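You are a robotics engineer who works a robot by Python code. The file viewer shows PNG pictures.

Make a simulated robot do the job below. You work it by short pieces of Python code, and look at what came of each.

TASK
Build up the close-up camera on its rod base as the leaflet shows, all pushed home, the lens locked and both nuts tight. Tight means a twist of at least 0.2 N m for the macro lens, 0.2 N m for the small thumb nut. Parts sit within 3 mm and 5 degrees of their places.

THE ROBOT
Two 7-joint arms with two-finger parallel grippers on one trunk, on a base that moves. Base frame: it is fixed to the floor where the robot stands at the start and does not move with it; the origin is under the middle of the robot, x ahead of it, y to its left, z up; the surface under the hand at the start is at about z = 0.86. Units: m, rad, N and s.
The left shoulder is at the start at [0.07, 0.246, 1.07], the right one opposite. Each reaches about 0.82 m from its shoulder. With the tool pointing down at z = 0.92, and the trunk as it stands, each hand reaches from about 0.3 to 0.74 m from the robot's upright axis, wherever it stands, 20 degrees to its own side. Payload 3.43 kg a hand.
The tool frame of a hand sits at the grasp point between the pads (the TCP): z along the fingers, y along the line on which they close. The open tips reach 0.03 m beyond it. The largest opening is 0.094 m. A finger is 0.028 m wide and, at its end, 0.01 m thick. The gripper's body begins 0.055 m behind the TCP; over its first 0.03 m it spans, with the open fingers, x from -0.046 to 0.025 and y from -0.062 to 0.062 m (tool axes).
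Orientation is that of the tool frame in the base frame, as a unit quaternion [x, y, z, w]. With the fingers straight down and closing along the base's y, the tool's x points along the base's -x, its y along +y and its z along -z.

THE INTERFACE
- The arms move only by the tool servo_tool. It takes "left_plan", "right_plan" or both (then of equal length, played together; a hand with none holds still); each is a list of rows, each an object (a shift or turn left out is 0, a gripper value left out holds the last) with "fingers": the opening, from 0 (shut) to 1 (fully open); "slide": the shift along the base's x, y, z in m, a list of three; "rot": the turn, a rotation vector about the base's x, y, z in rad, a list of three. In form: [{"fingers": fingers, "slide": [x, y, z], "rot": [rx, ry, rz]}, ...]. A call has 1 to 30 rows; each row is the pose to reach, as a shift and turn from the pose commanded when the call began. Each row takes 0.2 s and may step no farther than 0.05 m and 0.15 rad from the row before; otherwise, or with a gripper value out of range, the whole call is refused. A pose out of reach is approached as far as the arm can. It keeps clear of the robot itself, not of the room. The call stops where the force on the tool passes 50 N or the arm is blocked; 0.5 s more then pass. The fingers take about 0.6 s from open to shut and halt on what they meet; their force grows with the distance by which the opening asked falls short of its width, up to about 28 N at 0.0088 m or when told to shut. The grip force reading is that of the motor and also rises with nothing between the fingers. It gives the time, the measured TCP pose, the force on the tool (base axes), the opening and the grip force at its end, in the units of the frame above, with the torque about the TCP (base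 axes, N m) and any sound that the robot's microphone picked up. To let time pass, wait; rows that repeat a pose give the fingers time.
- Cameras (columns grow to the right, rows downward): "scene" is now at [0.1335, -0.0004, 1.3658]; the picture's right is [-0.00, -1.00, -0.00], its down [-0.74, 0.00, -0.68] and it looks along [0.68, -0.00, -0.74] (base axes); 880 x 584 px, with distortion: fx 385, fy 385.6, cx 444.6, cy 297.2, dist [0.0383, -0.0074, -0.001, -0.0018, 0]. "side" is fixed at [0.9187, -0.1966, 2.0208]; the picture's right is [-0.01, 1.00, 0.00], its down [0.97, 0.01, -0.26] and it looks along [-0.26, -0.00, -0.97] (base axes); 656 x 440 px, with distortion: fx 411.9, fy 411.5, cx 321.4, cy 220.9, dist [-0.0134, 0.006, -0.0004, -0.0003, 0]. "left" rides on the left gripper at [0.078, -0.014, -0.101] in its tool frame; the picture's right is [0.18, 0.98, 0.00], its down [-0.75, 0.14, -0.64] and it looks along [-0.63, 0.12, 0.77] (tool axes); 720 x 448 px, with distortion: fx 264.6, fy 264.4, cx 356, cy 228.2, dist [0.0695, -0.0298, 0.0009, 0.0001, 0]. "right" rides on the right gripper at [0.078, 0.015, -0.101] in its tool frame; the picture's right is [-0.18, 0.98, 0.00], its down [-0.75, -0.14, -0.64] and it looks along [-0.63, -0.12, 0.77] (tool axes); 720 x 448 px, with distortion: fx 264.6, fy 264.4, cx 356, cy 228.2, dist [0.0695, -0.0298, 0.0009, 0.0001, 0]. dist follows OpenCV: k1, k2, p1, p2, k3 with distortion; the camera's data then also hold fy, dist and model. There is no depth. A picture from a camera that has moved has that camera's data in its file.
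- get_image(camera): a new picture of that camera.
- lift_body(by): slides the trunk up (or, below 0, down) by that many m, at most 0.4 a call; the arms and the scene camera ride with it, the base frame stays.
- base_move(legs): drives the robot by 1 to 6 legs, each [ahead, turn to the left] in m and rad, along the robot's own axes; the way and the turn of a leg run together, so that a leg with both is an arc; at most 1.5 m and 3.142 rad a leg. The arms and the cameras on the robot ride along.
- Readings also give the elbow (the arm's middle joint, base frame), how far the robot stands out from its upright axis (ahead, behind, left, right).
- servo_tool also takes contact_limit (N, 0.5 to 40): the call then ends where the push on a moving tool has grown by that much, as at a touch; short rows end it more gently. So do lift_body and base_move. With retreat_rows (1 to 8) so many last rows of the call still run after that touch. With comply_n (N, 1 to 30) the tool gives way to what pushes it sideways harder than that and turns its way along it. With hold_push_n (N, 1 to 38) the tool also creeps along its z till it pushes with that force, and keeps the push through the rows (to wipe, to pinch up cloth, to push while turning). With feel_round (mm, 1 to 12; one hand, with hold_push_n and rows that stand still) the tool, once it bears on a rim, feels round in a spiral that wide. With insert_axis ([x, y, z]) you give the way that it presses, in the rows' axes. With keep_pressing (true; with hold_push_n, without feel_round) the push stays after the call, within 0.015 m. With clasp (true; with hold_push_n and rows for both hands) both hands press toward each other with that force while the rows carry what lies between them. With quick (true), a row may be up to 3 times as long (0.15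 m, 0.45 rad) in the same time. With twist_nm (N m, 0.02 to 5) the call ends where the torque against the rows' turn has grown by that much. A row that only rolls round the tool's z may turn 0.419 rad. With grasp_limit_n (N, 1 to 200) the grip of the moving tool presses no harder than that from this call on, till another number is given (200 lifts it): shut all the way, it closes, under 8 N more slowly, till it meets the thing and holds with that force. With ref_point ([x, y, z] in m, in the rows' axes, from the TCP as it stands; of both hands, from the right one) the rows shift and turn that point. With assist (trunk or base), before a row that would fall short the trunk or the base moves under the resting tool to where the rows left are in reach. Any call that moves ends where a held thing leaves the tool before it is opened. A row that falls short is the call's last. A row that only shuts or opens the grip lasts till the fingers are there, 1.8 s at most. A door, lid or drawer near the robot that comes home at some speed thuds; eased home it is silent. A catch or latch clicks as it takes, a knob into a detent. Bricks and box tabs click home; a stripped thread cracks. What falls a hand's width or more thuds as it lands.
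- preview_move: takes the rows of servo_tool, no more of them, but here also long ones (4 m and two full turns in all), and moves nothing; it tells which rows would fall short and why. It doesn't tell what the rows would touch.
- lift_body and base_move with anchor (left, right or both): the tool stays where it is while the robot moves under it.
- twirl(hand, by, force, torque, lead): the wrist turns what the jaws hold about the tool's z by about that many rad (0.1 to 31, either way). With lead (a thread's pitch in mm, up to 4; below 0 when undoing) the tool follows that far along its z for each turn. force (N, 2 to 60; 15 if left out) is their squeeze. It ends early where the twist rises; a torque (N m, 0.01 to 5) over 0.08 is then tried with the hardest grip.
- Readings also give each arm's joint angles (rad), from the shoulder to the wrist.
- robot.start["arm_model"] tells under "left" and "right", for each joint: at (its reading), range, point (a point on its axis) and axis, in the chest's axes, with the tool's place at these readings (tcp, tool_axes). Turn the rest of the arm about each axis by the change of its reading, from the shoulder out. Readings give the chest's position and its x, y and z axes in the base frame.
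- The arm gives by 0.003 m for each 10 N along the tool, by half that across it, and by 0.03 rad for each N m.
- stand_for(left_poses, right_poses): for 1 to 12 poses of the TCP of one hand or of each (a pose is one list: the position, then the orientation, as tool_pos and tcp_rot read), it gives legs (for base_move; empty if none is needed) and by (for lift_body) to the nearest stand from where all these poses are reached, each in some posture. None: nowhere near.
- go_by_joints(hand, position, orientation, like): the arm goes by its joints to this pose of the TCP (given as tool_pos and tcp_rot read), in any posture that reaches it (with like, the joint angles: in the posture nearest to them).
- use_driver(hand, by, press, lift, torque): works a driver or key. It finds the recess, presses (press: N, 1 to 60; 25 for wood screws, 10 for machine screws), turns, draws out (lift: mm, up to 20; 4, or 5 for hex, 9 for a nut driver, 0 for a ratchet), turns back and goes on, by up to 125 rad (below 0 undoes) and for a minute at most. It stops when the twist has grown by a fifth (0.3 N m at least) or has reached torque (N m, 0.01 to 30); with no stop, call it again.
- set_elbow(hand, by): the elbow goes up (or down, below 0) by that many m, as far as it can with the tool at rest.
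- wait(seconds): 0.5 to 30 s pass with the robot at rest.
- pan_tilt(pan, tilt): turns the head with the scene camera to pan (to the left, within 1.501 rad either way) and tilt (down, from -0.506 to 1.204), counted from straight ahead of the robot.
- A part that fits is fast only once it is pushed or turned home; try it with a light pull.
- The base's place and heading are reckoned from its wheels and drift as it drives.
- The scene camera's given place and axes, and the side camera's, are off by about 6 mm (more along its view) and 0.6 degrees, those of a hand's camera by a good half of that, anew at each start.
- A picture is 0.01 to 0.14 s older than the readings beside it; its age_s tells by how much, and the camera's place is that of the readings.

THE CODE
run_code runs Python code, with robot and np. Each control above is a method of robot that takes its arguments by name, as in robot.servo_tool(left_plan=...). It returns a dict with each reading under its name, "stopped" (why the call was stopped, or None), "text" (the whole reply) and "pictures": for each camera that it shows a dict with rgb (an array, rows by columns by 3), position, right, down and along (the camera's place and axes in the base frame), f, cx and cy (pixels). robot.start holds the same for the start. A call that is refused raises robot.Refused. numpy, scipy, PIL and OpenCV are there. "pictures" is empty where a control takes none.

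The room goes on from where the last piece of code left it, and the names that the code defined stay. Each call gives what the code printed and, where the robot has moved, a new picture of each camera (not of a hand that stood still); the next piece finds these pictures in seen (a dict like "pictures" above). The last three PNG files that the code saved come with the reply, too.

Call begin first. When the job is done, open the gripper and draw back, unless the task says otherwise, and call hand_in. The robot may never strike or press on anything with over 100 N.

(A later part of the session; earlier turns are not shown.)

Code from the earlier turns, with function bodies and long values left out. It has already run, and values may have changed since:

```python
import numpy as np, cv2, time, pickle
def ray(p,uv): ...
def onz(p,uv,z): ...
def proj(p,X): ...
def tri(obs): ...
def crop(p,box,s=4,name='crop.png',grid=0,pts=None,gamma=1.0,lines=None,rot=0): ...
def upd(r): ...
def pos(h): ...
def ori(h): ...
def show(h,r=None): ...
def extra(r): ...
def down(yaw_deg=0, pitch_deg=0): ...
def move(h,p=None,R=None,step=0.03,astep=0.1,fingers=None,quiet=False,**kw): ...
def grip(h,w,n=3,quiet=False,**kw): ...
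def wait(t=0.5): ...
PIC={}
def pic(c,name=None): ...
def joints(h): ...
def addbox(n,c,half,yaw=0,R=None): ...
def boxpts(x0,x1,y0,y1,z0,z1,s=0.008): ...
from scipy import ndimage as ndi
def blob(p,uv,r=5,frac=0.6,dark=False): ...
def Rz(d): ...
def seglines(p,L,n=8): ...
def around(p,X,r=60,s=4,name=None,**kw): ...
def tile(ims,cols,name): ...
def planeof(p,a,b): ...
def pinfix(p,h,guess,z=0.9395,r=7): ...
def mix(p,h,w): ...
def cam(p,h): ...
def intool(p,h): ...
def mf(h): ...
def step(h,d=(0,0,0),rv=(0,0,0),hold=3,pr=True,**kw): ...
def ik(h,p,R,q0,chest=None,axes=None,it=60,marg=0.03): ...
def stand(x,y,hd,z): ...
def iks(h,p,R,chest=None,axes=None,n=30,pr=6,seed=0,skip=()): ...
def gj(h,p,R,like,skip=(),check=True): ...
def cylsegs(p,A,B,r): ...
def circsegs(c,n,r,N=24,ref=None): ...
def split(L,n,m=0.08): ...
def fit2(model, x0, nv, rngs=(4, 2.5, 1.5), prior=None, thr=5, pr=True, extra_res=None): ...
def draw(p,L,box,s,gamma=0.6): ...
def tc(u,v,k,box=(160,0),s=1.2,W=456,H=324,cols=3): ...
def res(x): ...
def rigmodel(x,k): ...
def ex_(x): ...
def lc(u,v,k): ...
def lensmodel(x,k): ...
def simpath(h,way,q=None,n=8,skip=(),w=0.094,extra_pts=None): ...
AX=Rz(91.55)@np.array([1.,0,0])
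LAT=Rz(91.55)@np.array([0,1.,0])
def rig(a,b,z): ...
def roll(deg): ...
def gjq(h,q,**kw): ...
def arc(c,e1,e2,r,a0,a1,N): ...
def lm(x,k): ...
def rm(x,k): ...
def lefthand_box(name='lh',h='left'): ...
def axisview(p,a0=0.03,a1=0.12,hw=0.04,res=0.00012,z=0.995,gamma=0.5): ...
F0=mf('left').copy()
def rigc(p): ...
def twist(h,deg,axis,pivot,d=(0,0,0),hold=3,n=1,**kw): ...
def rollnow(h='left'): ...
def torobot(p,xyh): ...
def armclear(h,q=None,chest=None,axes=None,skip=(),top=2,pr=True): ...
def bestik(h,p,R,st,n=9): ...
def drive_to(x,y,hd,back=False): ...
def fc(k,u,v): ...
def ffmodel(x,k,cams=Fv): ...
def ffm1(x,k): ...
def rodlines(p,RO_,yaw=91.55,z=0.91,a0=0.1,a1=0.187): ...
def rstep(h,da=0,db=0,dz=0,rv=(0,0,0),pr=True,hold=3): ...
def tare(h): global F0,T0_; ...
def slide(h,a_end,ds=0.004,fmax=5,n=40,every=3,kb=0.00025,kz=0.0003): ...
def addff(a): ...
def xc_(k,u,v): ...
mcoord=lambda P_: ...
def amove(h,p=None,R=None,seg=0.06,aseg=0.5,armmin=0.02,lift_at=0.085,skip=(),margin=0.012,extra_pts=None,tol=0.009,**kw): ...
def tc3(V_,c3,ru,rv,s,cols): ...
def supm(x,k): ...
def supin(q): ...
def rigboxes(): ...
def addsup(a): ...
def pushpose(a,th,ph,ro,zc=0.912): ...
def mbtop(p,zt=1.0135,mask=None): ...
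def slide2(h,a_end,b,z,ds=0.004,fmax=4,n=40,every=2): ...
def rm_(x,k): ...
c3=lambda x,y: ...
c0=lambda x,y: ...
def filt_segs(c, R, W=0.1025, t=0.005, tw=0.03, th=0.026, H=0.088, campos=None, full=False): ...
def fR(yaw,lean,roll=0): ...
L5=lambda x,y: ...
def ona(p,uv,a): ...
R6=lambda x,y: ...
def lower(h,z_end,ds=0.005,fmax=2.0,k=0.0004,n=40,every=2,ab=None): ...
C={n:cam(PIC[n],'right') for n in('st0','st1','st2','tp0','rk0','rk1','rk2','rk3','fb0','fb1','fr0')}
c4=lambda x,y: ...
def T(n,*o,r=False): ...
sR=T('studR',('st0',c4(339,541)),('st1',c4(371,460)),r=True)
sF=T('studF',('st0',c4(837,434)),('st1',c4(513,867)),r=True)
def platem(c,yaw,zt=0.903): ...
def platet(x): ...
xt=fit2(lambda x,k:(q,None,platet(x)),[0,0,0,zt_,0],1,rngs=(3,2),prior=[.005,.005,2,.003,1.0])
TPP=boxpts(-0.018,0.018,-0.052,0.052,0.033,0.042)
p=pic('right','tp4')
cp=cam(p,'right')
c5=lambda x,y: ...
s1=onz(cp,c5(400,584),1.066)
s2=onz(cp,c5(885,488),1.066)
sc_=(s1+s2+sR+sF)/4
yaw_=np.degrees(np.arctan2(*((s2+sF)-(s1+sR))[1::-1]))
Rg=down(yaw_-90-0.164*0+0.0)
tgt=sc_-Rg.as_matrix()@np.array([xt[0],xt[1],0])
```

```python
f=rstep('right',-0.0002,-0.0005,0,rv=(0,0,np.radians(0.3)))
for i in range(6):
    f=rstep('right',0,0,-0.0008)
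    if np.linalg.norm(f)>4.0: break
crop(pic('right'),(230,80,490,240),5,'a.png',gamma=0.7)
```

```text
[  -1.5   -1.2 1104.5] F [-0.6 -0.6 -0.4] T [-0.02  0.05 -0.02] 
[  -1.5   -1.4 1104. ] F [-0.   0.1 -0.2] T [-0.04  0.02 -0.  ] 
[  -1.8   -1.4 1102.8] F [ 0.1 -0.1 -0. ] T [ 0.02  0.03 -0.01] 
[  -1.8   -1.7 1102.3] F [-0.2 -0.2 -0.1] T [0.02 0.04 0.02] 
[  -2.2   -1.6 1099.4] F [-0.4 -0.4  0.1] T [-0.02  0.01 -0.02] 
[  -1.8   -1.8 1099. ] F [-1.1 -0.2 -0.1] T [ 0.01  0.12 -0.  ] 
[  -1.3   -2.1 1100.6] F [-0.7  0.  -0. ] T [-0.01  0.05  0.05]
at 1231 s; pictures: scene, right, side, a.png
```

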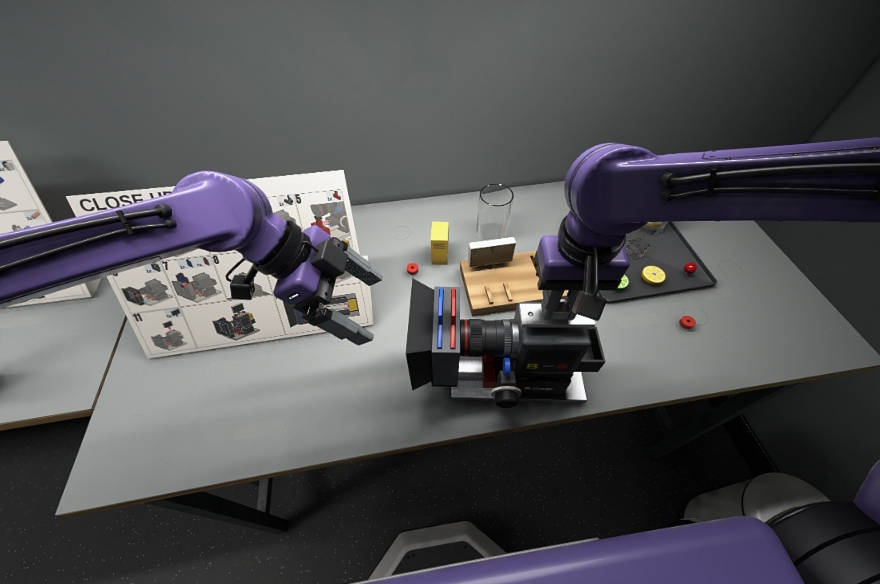

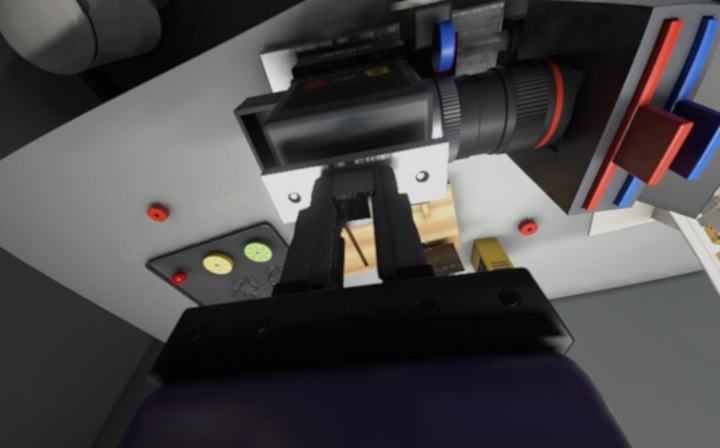

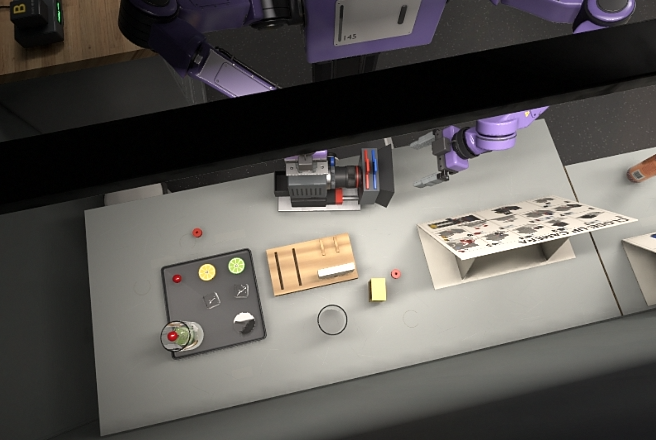

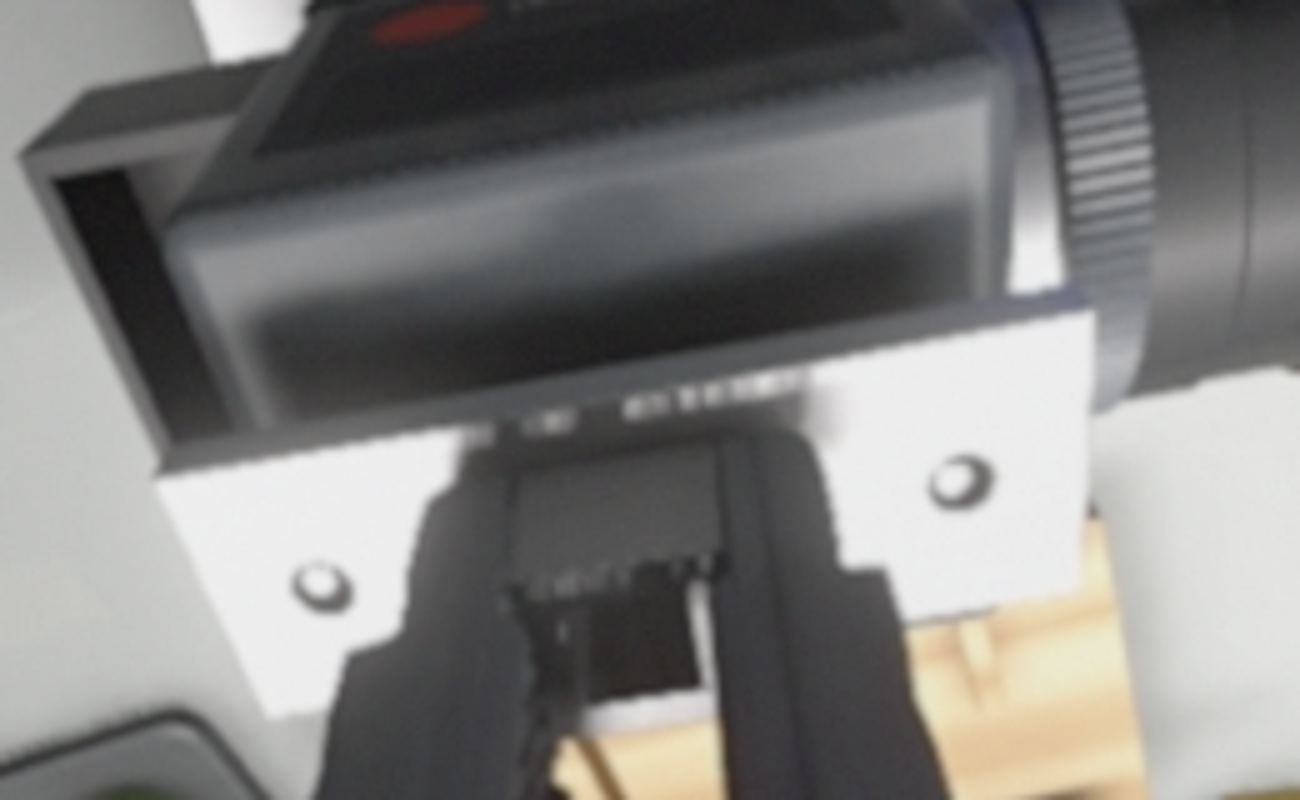

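```python
rstep('right',-0.0005,0,0)
f,hit=lower('right',1.089,ds=0.003,fmax=3,every=1)
if not hit: f,hit=lower('right',1.078,ds=0.001,fmax=3.5,every=1)
crop(pic('right'),(230,80,490,240),5,'a.png',gamma=0.9)
around(pic('scene'),rig(0,0,1.055),(55,35),9,'b.png',gamma=0.7)
```

```text
[  -1.3   -2.1 1100.6] F [-0.3  0.1 -0.2] T [-0.    0.01  0.01] 
[  -1.6   -1.6 1097.4] F [ 0.1 -0.9 -0.3] T [-0.    0.02  0.01] 
[  -2.3   -0.5 1093.9] F [-0.2 -0.5 -0. ] T [ 0.01  0.04 -0.  ] 
[  -2.1   -1.  1090.2] F [-0.1  0.   0.1] T [0.02 0.04 0.02] 
[  -2.    -2.7 1088.9] F [-0.1 -0.1 -0.3] T [-0.    0.06  0.03] 
[  -2.    -2.7 1088.4] F [-0.1  0.4 -0.6] T [ 0.02 -0.    0.01] 
[  -2.2   -2.6 1086.8] F [-0.2  0.4 -0.5] T [0.05 0.03 0.02] 
[  -2.3   -2.6 1086.3] F [-0.3  0.8  0.1] T [ 0.01  0.02 -0.01] 
[  -2.5   -2.3 1085.2] F [-0.5 -0.   2.2] T [0.03 0.1  0.03] 
[  -2.3   -1.8 1085.2] F [-0.1 -1.2  4.3] T [ 0.01  0.04 -0.01] 
force [-0.1 -1.2  4.3] [-0.0023 -0.0018  1.0852]
at 1239 s; pictures: scene, right, side, a.png, b.png
```

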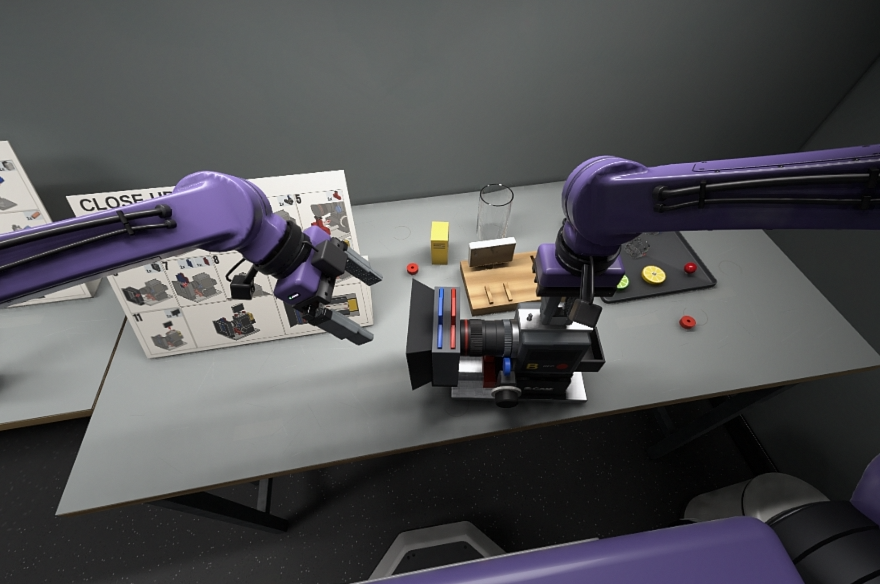

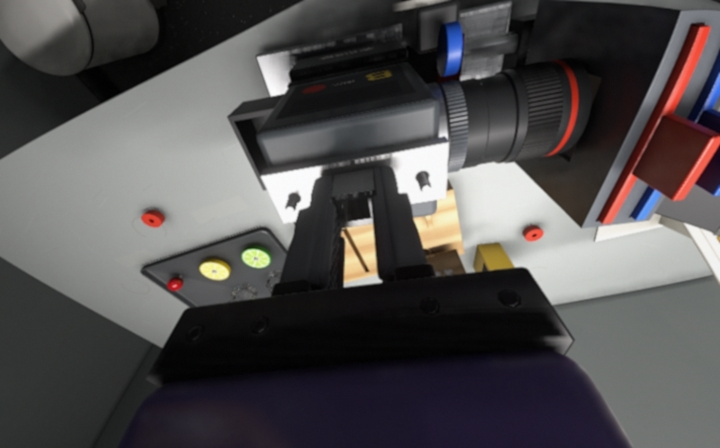

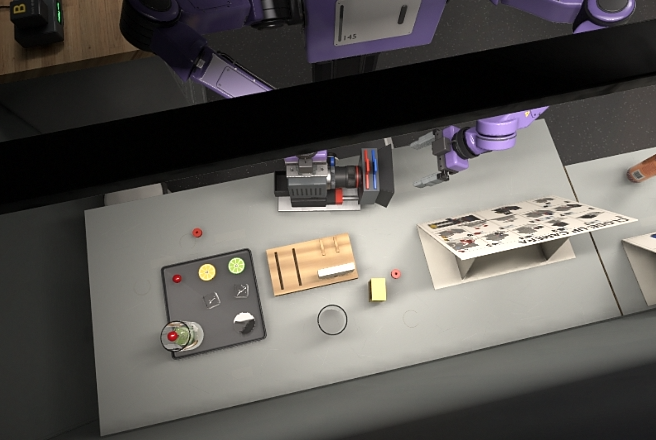

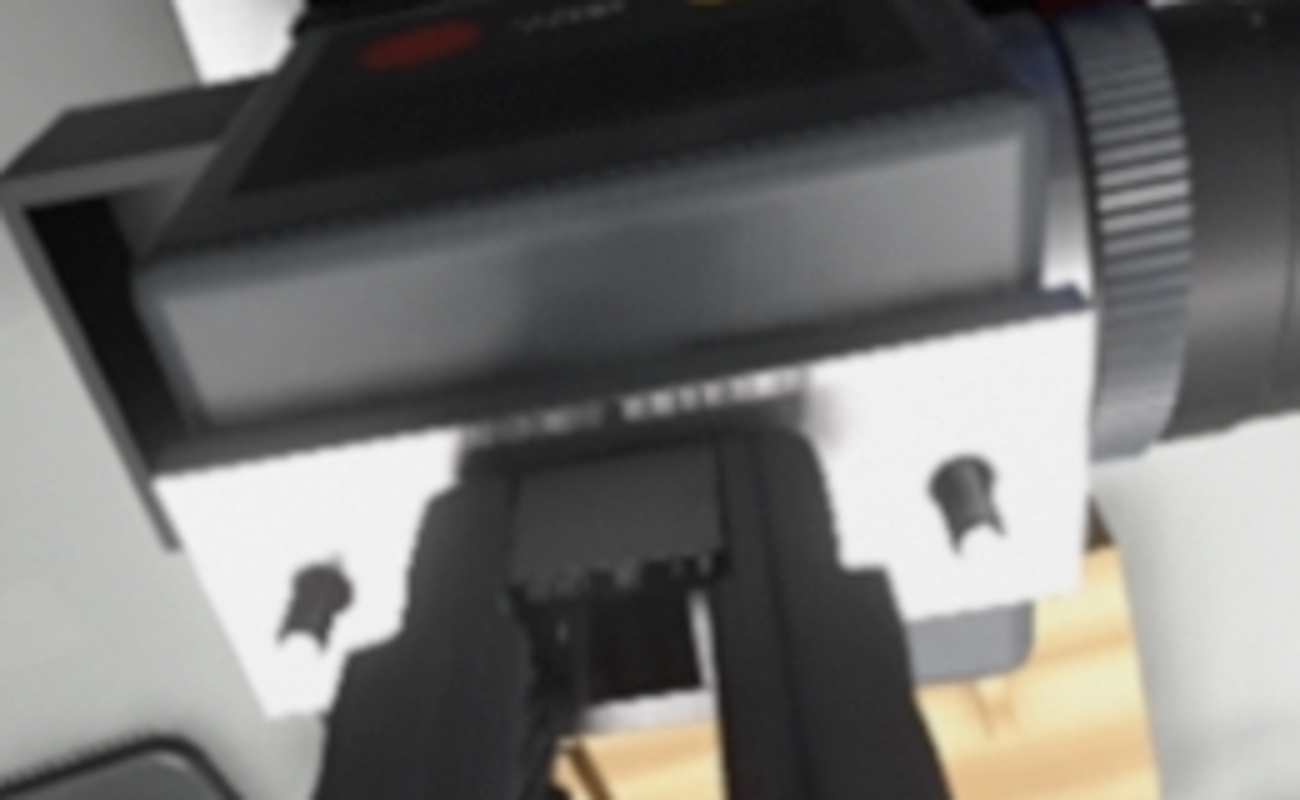

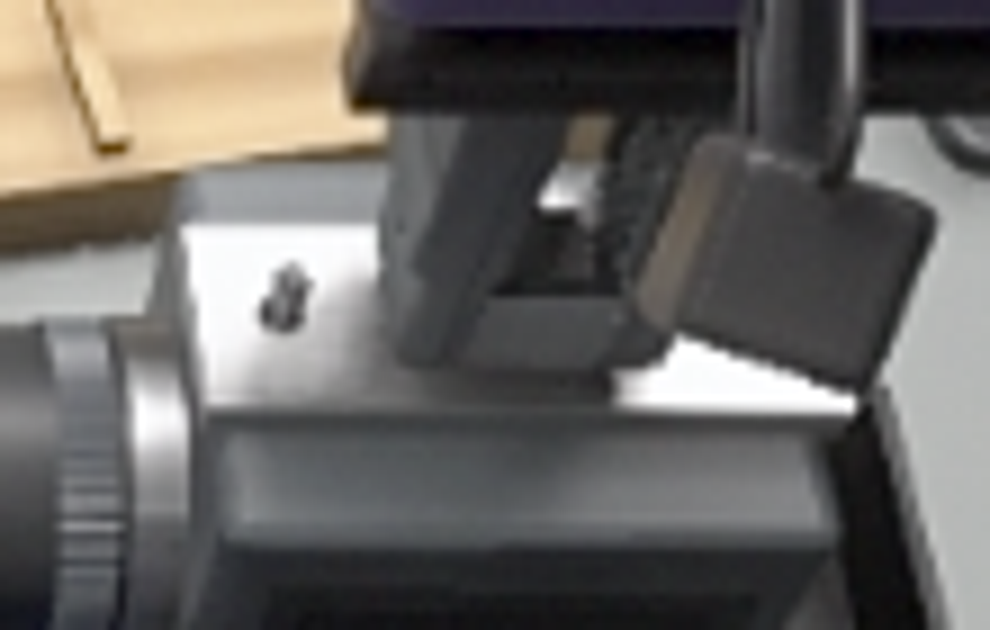

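```python
rstep('right',0,0,0.001)
r=upd(robot.servo_tool(right_plan=[{'fingers':float(w/0.094)} for w in(0.014,0.019,0.024,0.028,0.032,0.032,0.032)]));extra(r);show('right')
move('right',pos('right')+[0,0,0.05],step=0.012,contact_limit=3,tol=0.009)
addbox('tplate',rig(-0.002,0,1.0485),[0.052,0.018,0.004],92);addbox('socket',rig(-0.002,0,1.062),[0.011,0.011,0.0115],92)
grip('right',0.05,n=4,quiet=True);wait(0.5)
crop(pic('right','tp5'),(230,40,490,240),5,'a.png',gamma=0.9)
N1=np.array([0.649,-0.555,0.8765])
amove('right',[0.62,-0.42,1.12],down(20))
amove('right',[N1[0]+0.02,N1[1],0.99],down(20));wait(0.5);pic('right','n1a')
around(cam(PIC['n1a'],'right'),N1,40,10,'b.png',pts=proj(cam(PIC['n1a'],'right'),N1),grid=10);joints('right')
```

```text
[  -2.4   -1.9 1085.2] F [ 0.1 -0.2  1.7] T [ 0.02  0.06 -0.  ] 
  >> right joints allow a turn about the tool's z of: [2.967, -4.887]
right pos [ 0.526  -0.2311  1.0843] x [-0.999 -0.048 -0.002] z [ 0.002  0.    -1.   ] F [0.1, -0.3, -0.2] T [0.01, 0.01, -0.01] open 0.0318 grip 0.1 stop None
  >> right joints allow a turn about the tool's z of: [2.094, -4.887]
right pos [ 0.526  -0.232   1.1352] x [-0.999 -0.048 -0.004] z [ 0.004  0.002 -1.   ] F [0.0, 0.3, 0.8] T [0.0, 0.0, 0.01] open 0.0318 grip 0.1 stop None
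right [2.246, 1.271, 0.487, 1.375, -0.883, -1.405, 0.204] elbow [0.3515, -0.5729, 1.2946] chest [0.087, -0.0985, 1.2538]
at 1254 s; pictures: scene, right, side, a.png, b.png
```

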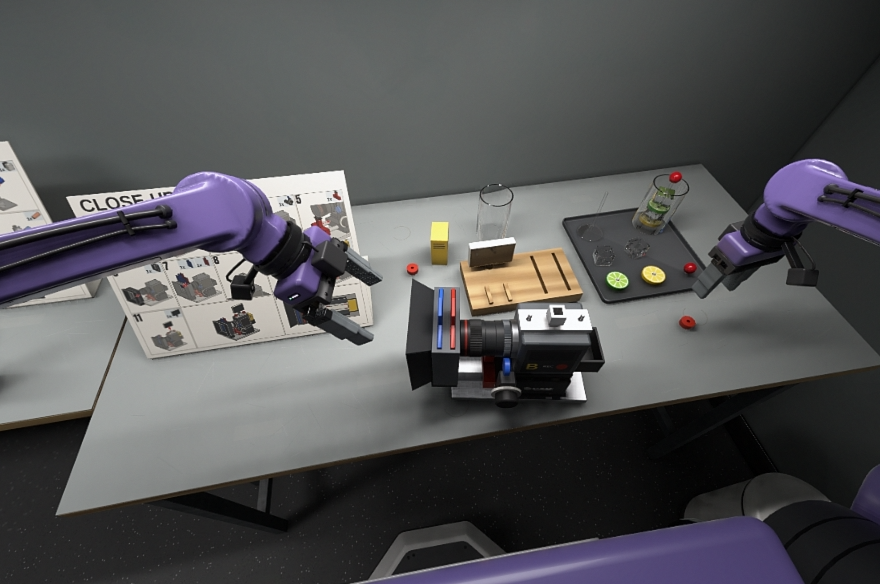

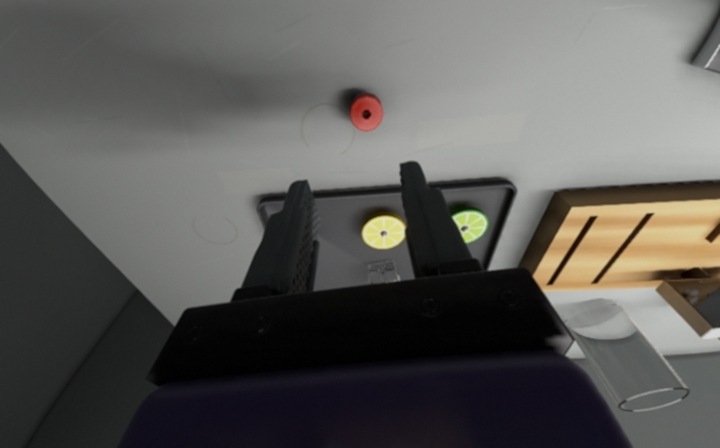

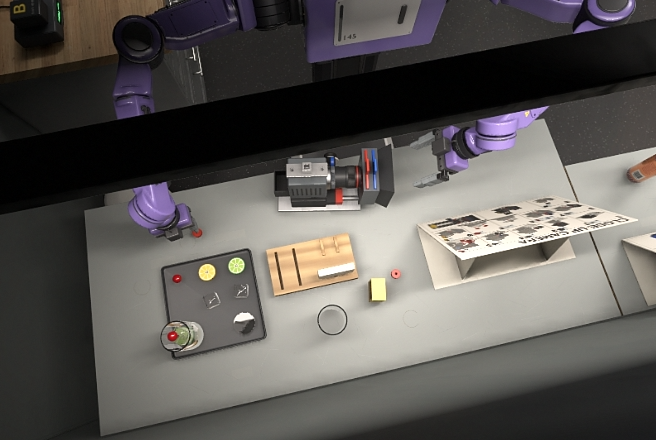

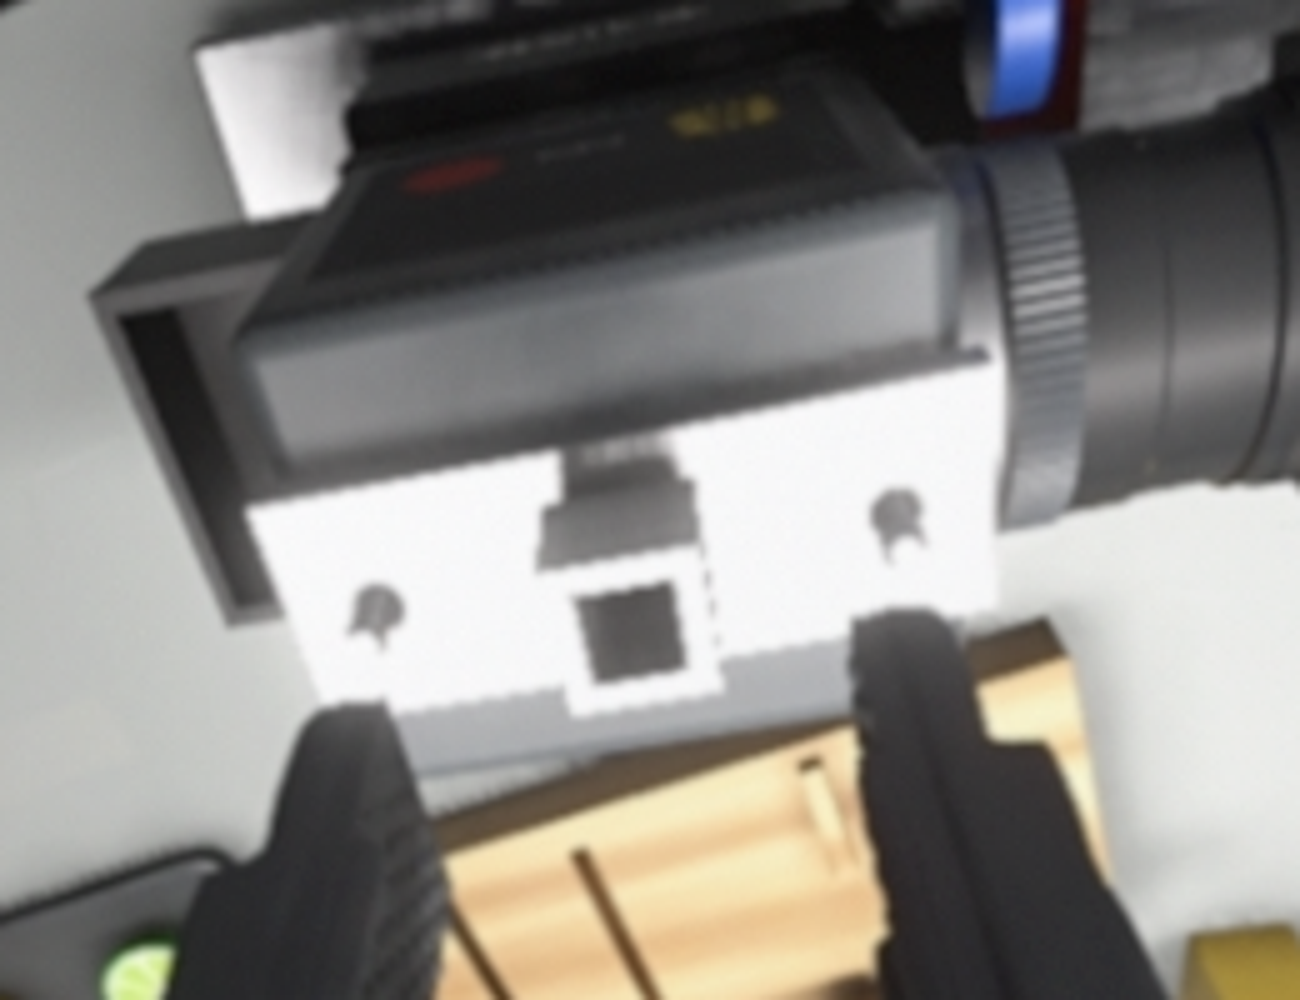

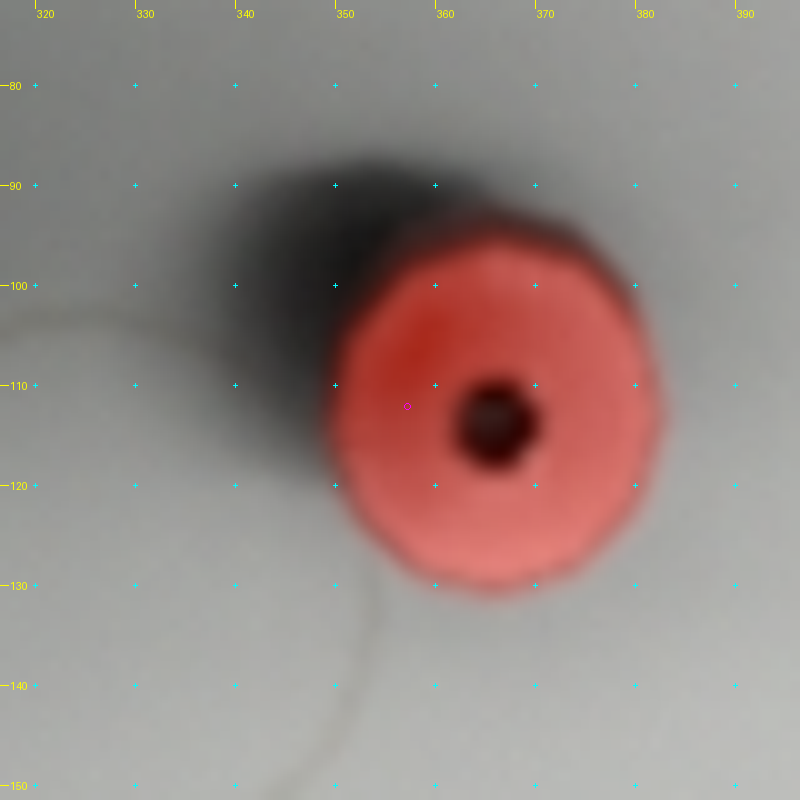

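```python
amove('right',[N1[0]-0.002,N1[1]+0.012,0.95],down(91.55),lift_at=0.06);wait(0.5);pic('right','n1b');joints('right')
a,b=cam(PIC['n1a'],'right'),cam(PIC['n1b'],'right')
ua=blob(a,(366,114),r=7,dark=True);g=onz(a,ua,0.8765);ub=blob(b,proj(b,g),r=8,dark=True)
N1,e=tri([(a,ua),(b,ub)]);print(N1,e,g,onz(b,ub,0.8765))
def nutm(c,ph,r=0.0129):
    P_=[np.array(c)+r*np.array([np.cos(t),np.sin(t),0]) for t in np.radians(ph+30*np.arange(12))]
    return split([(P_[i],P_[(i+1)%12]) for i in range(12)],2,m=0.25)+circsegs(c,[0,0,1],0.003,10)
around(b,N1,40,10,'b.png',pts=proj(b,N1),grid=10)
```

```text
right [2.131, 1.34, 0.571, 1.459, -1.004, -1.346, -0.995] elbow [0.3406, -0.5788, 1.2743] chest [0.0885, -0.0987, 1.2541]
[ 0.6495 -0.5477  0.8772] [[0.3, 0.8], [0.6, -0.6]] [ 0.6492 -0.548   0.8765] [ 0.6501 -0.5471  0.8765]
at 1259 s; pictures: scene, right, side, b.png
```

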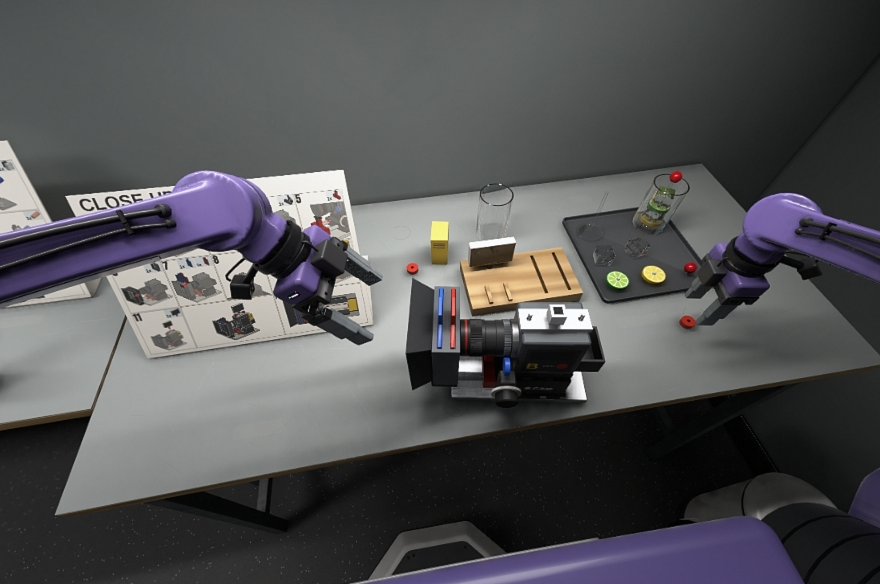

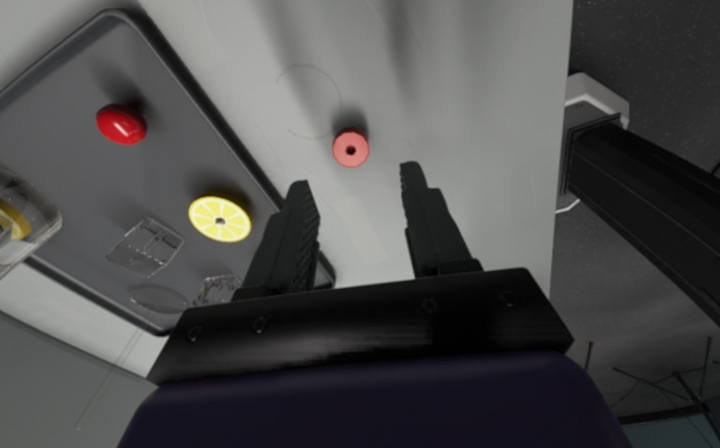

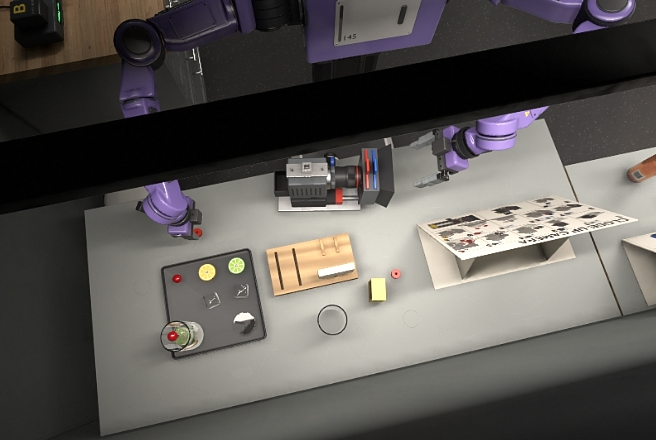

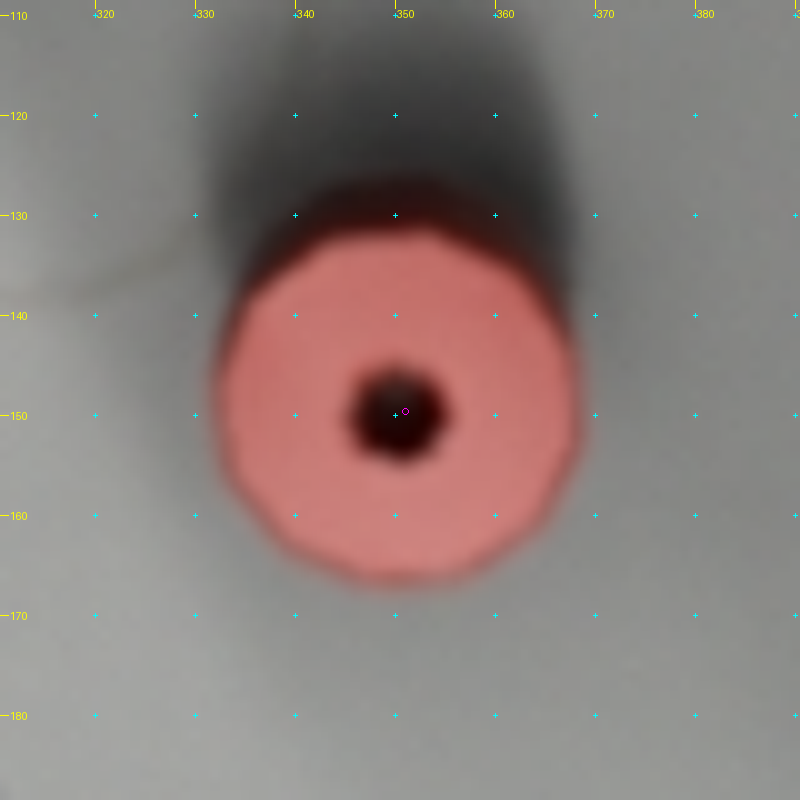

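```python
def nutphase(p,c):
    # angular profile of the outline radius on the top plane -> phase of the 12 corners
    th=np.arange(0,360,2.5);rs=np.arange(0.009,0.016,0.0001);G=p['rgb'].astype(float);R_=[]
    red=ndi.gaussian_filter(G[...,0]-0.5*(G[...,1]+G[...,2]),0.5)
    for t in th:
        X_=np.array(c)+rs[:,None]*np.array([np.cos(np.radians(t)),np.sin(np.radians(t)),0]);uv=proj(p,X_)
        v=ndi.map_coordinates(red,[uv[:,1],uv[:,0]],order=1);d=-np.gradient(v);d=np.clip(d-0.6*d.max(),0,None);R_.append((rs*d).sum()/d.sum())
    R_=np.array(R_);A=np.c_[np.ones(len(th)),np.cos(np.radians(th)),np.sin(np.radians(th)),np.cos(np.radians(2*th)),np.sin(np.radians(2*th)),np.cos(np.radians(12*th)),np.sin(np.radians(12*th))]
    k=np.linalg.lstsq(A,R_,rcond=None)[0];return k[0],k[1:3],np.degrees(np.arctan2(k[6],k[5]))/12,np.hypot(k[5],k[6])
print(nutphase(a,N1),nutphase(b,N1))
ph=nutphase(b,N1)[2]
yw=ph+15+30*np.round((91.55-ph-15)/30);print(yw)
Rn=down(yw);PN=np.array([0.6498,-0.5475,0.8965])
move('right',[*PN[:2],0.925],Rn,step=0.012,tol=0.009);grip('right',0.04,n=4,quiet=True)
wait(0.5);p=pic('right','n1c');q=intool(p,'right');h_=pos('right')[2]-0.8768
u=blob(q,proj(q,np.array([0,0,h_])),r=8,dark=True);o,d=ray(q,u);off=o+d*(h_-o[2])/d[2];print(off)
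tare('right')
PN[:2]=(pos('right')+ori('right').apply(off))[:2];print(PN)
move('right',PN,Rn,step=0.008,tol=0.009,contact_limit=3)
r=upd(robot.servo_tool(right_plan=[{'fingers':float(w/0.094)} for w in(0.035,0.031,0.027,0.024,0.021,0.018,0.015,0.011,0.006,0,0,0)]));extra(r);wait(0.6);show('right');print(mf('right')-F0)
PNpick=pos('right').copy()
for i in range(2): r=step('right',[0,0,0.003],hold=2)
move('right',[*PN[:2],0.97],Rn,step=0.015,tol=0.009);wait(0.5)
q=intool(pic('right','n1d'),'right');hN=PNpick[2]-0.8768
u=blob(q,proj(q,np.array([0,0,hN])),r=8,dark=True);o,d=ray(q,u);offN=o+d*(hN-o[2])/d[2];print(offN)
crop(q,(300,140,420,240),9,'a.png',pts=[u,proj(q,np.array([0,0,hN]))],gamma=0.7)
```

```text
(np.float64(0.012805330595472607), array([-0.0006, -0.0003]), np.float64(10.970081004561258), np.float64(8.883233318407785e-05)) (np.float64(0.012816381291562446), array([0.0004, 0.0002]), np.float64(11.280514257563555), np.float64(9.41292548571959e-05))
86.28051425756355
  >> right joints allow a turn about the tool's z of: [5.061, -2.094]
right pos [ 0.6498 -0.5492  0.9257] x [-0.062 -0.998 -0.003] z [-0.003  0.003 -1.   ] F [0.9, -0.5, -0.6] T [-0.02, 0.0, -0.01] open 0.0495 grip 0.0 stop None
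[-0.0007 -0.0005  0.0487]
tare [-0.16  0.02  0.23] [-0.007  0.     0.013]
[ 0.6504 -0.5484  0.8965]
  >> right joints allow a turn about the tool's z of: [5.061, -1.92]
right pos [ 0.6509 -0.5496  0.8969] x [-0.064 -0.998 -0.001] z [-0.001  0.001 -1.   ] F [0.3, 0.4, 0.6] T [0.02, 0.03, 0.0] open 0.0397 grip 0.1 stop None
  >> right joints allow a turn about the tool's z of: [5.061, -1.92]
right pos [ 0.6497 -0.5483  0.897 ] x [-0.062 -0.998  0.009] z [-0.003 -0.008 -1.   ] F [0.7, 0.4, 0.4] T [0.01, -0.01, 0.02] open 0.0249 grip 27.3 stop None
[-0.34 -0.1   0.03]
[ 0.6493 -0.5492  0.9006] F [-0.2  0.2  0. ] T [0.01, 0.0, 0.02] 0.0249
[ 0.6493 -0.5486  0.904 ] F [-0.4  0.2  0.2] T [-0.01, -0.03, 0.04] 0.0249
  >> right joints allow a turn about the tool's z of: [5.061, -2.094]
right pos [ 0.6497 -0.5488  0.9688] x [-0.071 -0.997 -0.003] z [ 0.006  0.003 -1.   ] F [-0.3, -0.6, -0.3] T [0.0, 0.01, -0.01] open 0.0249 grip 27.7 stop None
[-0.0005 -0.0003  0.0202]
at 1274 s; pictures: scene, right, side, a.png
```

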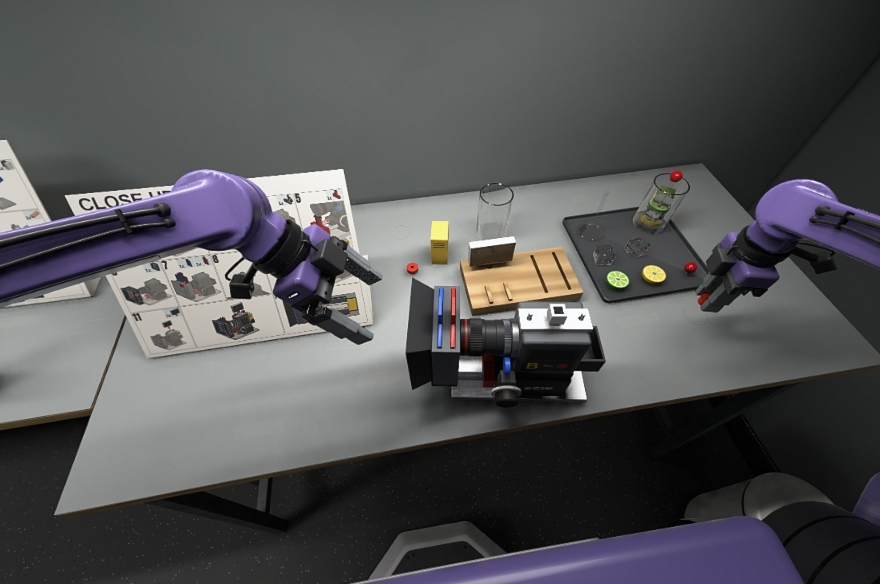

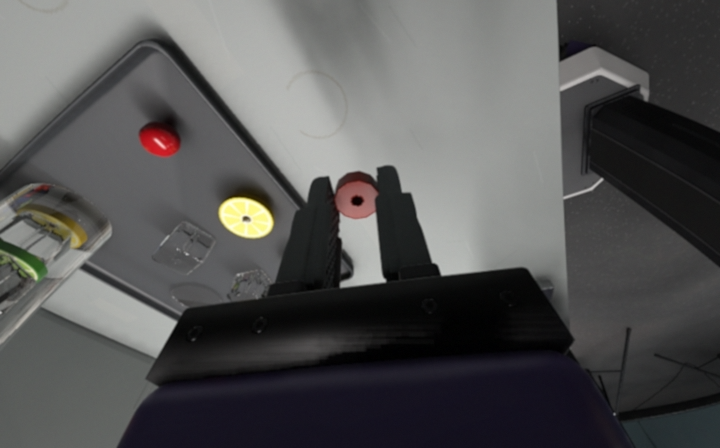

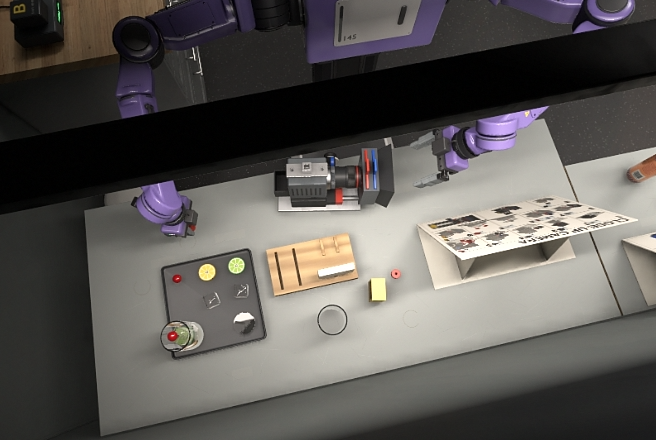

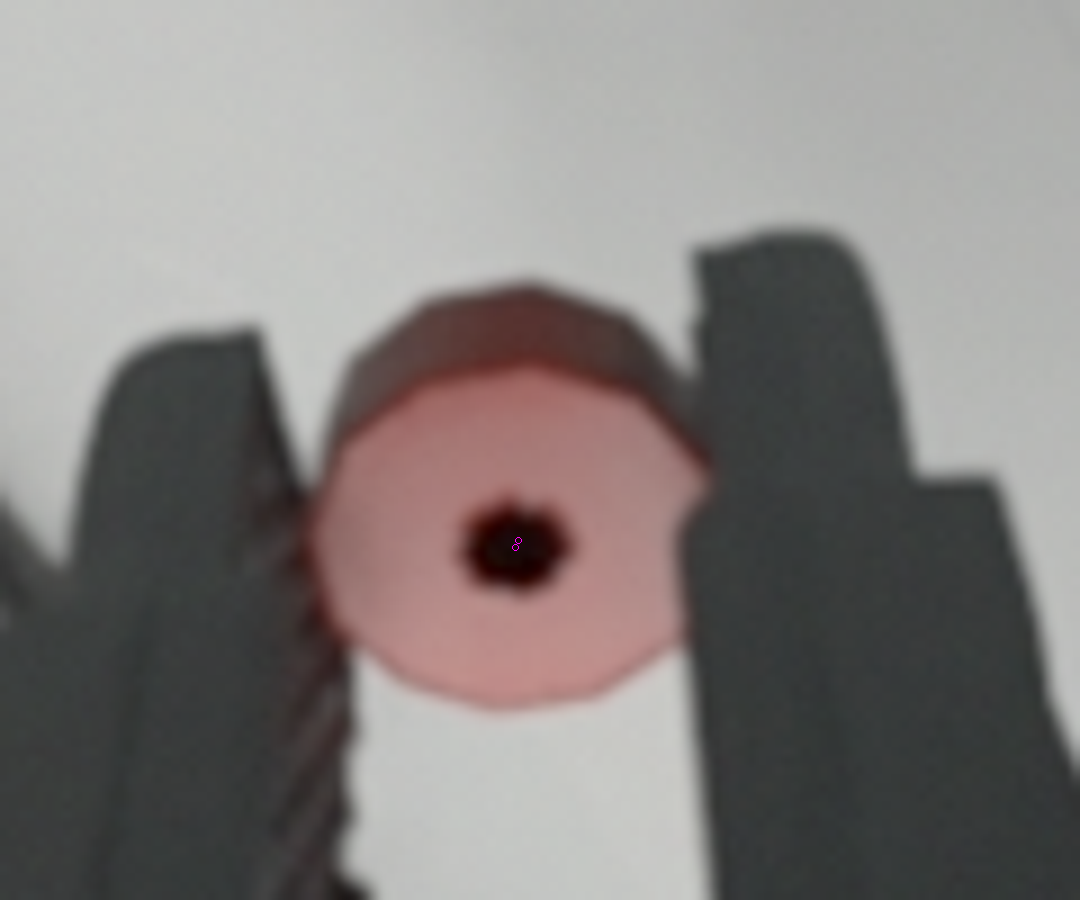

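```python
NP=boxpts(-0.013,0.013,-0.013,0.013,0.02,0.037)
amove('right',[0.62,-0.50,1.15],down(91.55),extra_pts=NP,step=0.025)
amove('right',rig(-0.040,-0.001,1.15),down(91.55),extra_pts=NP,step=0.025)
move('right',rig(-0.040,-0.001,1.135),down(91.55),step=0.01,tol=0.009)
wait(0.5);p=pic('right','n1e');cp=cam(p,'right');joints('right')
crop(p,(290,100,430,240),8,'a.png',grid=10,pts=proj(cp,np.array([rig(-0.040,-0.001,1.0655),rig(-0.040,-0.001,1.052)])),gamma=1.0)
```

```text
>> right joints allow a turn about the tool's z of: [3.491, -3.316]
right pos [ 0.5287 -0.2722  1.1357] x [ 0.028 -1.     0.001] z [ 0.001 -0.001 -1.   ] F [0.7, 0.5, 0.2] T [0.01, 0.01, -0.02] open 0.0249 grip 27.9 stop None
right [2.473, 1.159, 0.829, 2.21, -0.695, -1.777, 0.063] elbow [0.3516, -0.5577, 1.3459] chest [0.0854, -0.0986, 1.2551]
at 1284 s; pictures: scene, right, side, a.png
```

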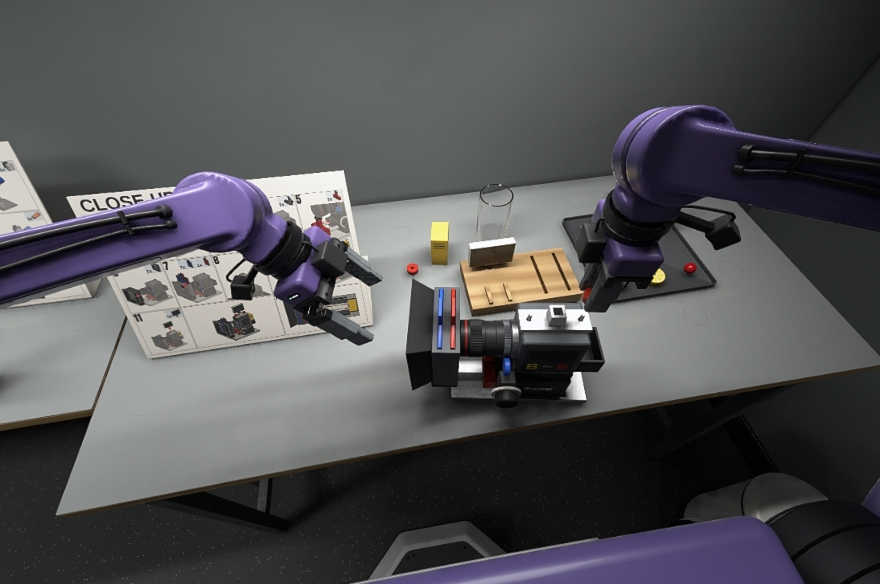

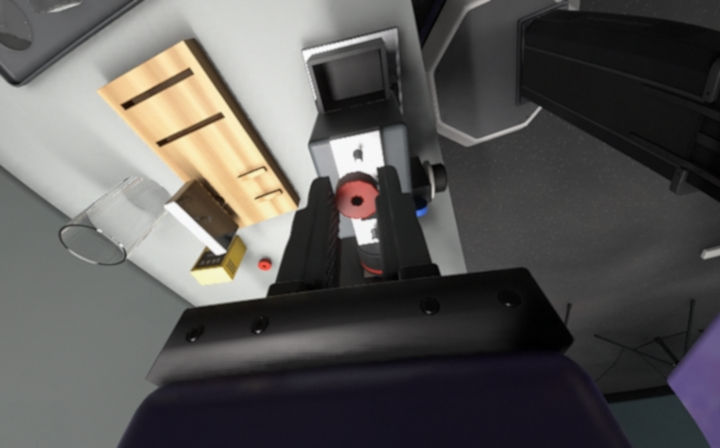

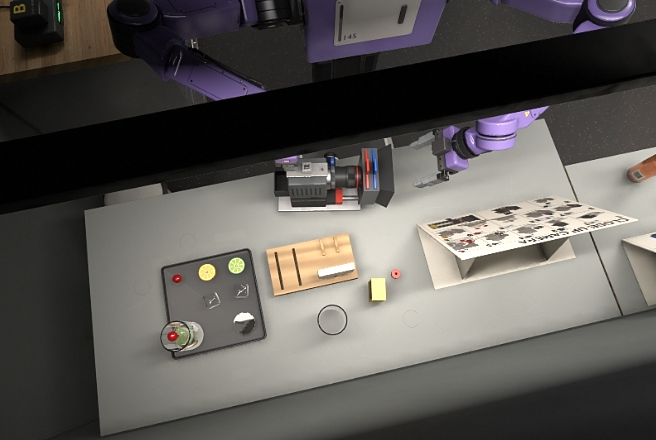

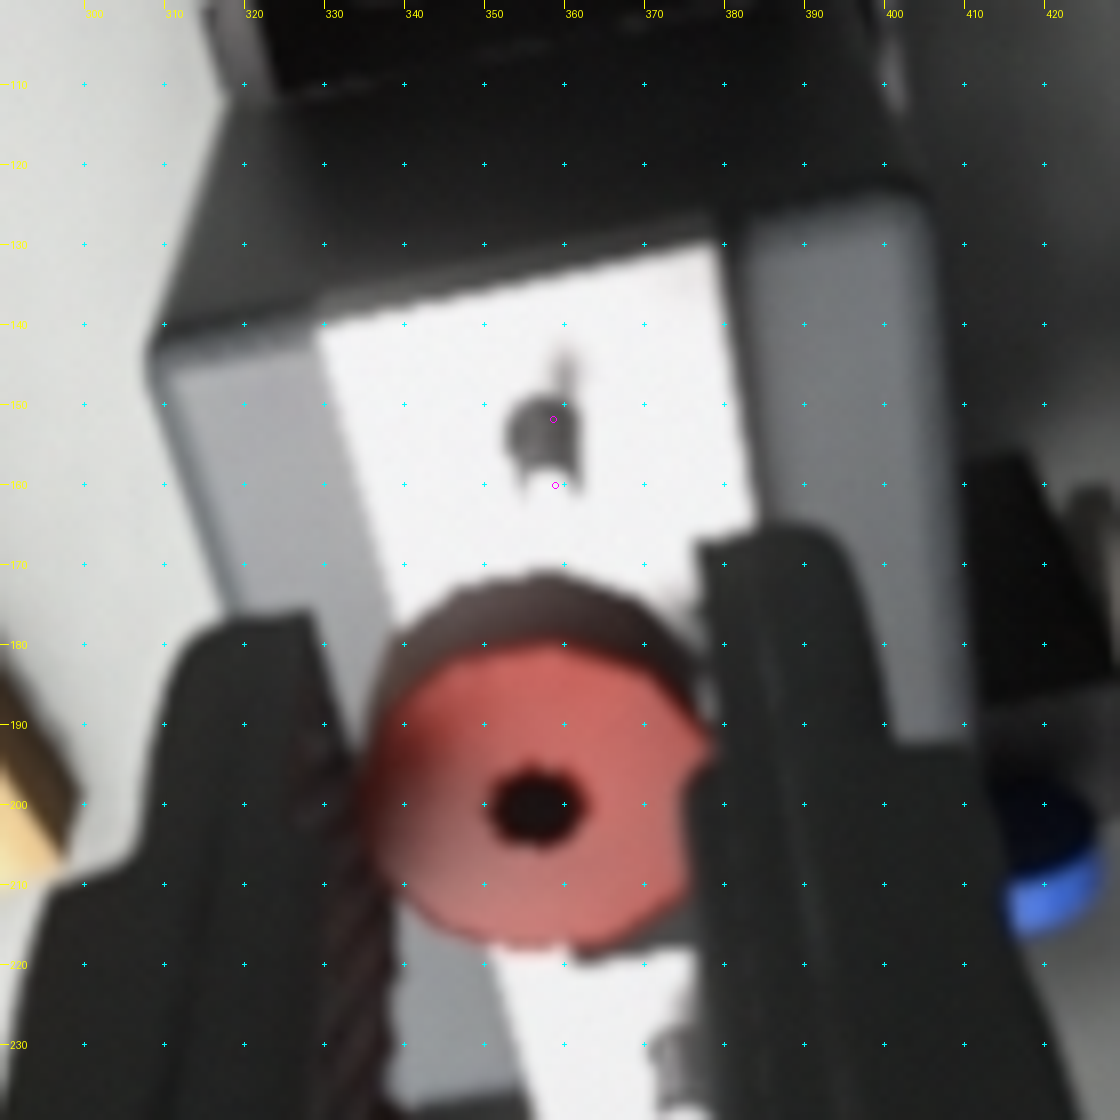

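```python
q=intool(p,'right')
def intz(q,uv,z): o,d=ray(q,uv);return o+d*(z-o[2])/d[2]
zt=pos('right')[2]
t1=intz(q,(358.2,161.4),zt-1.0655);t2=intz(q,(357.2,153.6),zt-1.052);print(t1,t2,rigc(pos('right')))
for t in(t1,t2): print(rigc(pos('right')+ori('right').apply(t)))
print(rigc(onz(cp,(358.2,161.4),1.0655)))
d=ori('right').apply([t1[0]-offN[0],t1[1]-offN[1],0]);print(d@AX,d@LAT)
tare('right')
step('right',[d[0],d[1],-0.012],pr=False);step('right',[0,0,-0.012],pr=False);rstep('right',0,0,-0.005)
for i in range(12):
    f=rstep('right',0,0,-0.001)
    if np.linalg.norm(f)>1.5: break
crop(pic('right'),(290,120,430,240),8,'a.png',gamma=0.7)
```

```text
[-0.0017  0.001   0.0699] [-0.002   0.0004  0.0834] [-0.042  -0.0031  1.1354]
[-0.0404 -0.0021  1.0655]
[-0.0401 -0.0027  1.052 ]
[-0.0392 -0.0017  1.0655]
0.0011937979626427497 0.001340505141102529
tare [ 0.05  0.31 -0.27] [0.    0.    0.007]
[ -38.7   -0.7 1106.4] F [0.  0.1 0.1] T [0.   0.01 0.03] 
[ -38.1   -0.8 1104.6] F [-0.   0.2 -0.2] T [ 0.01  0.02 -0.03] 
[ -38.1   -0.9 1104.7] F [-0.3  0.5  0.6] T [-0.   -0.01 -0.04] 
[ -38.8   -1.8 1104.5] F [-0.3 -0.2  0.4] T [0. 0. 0.] 
[ -39.    -1.4 1103.4] F [-0.4  0.   0.4] T [0.01 0.02 0.01] 
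[ -38.8   -1.1 1103.2] F [-0.7 -0.3  2.5] T [0.03 0.02 0.02]
at 1294 s; pictures: scene, right, side, a.png
```

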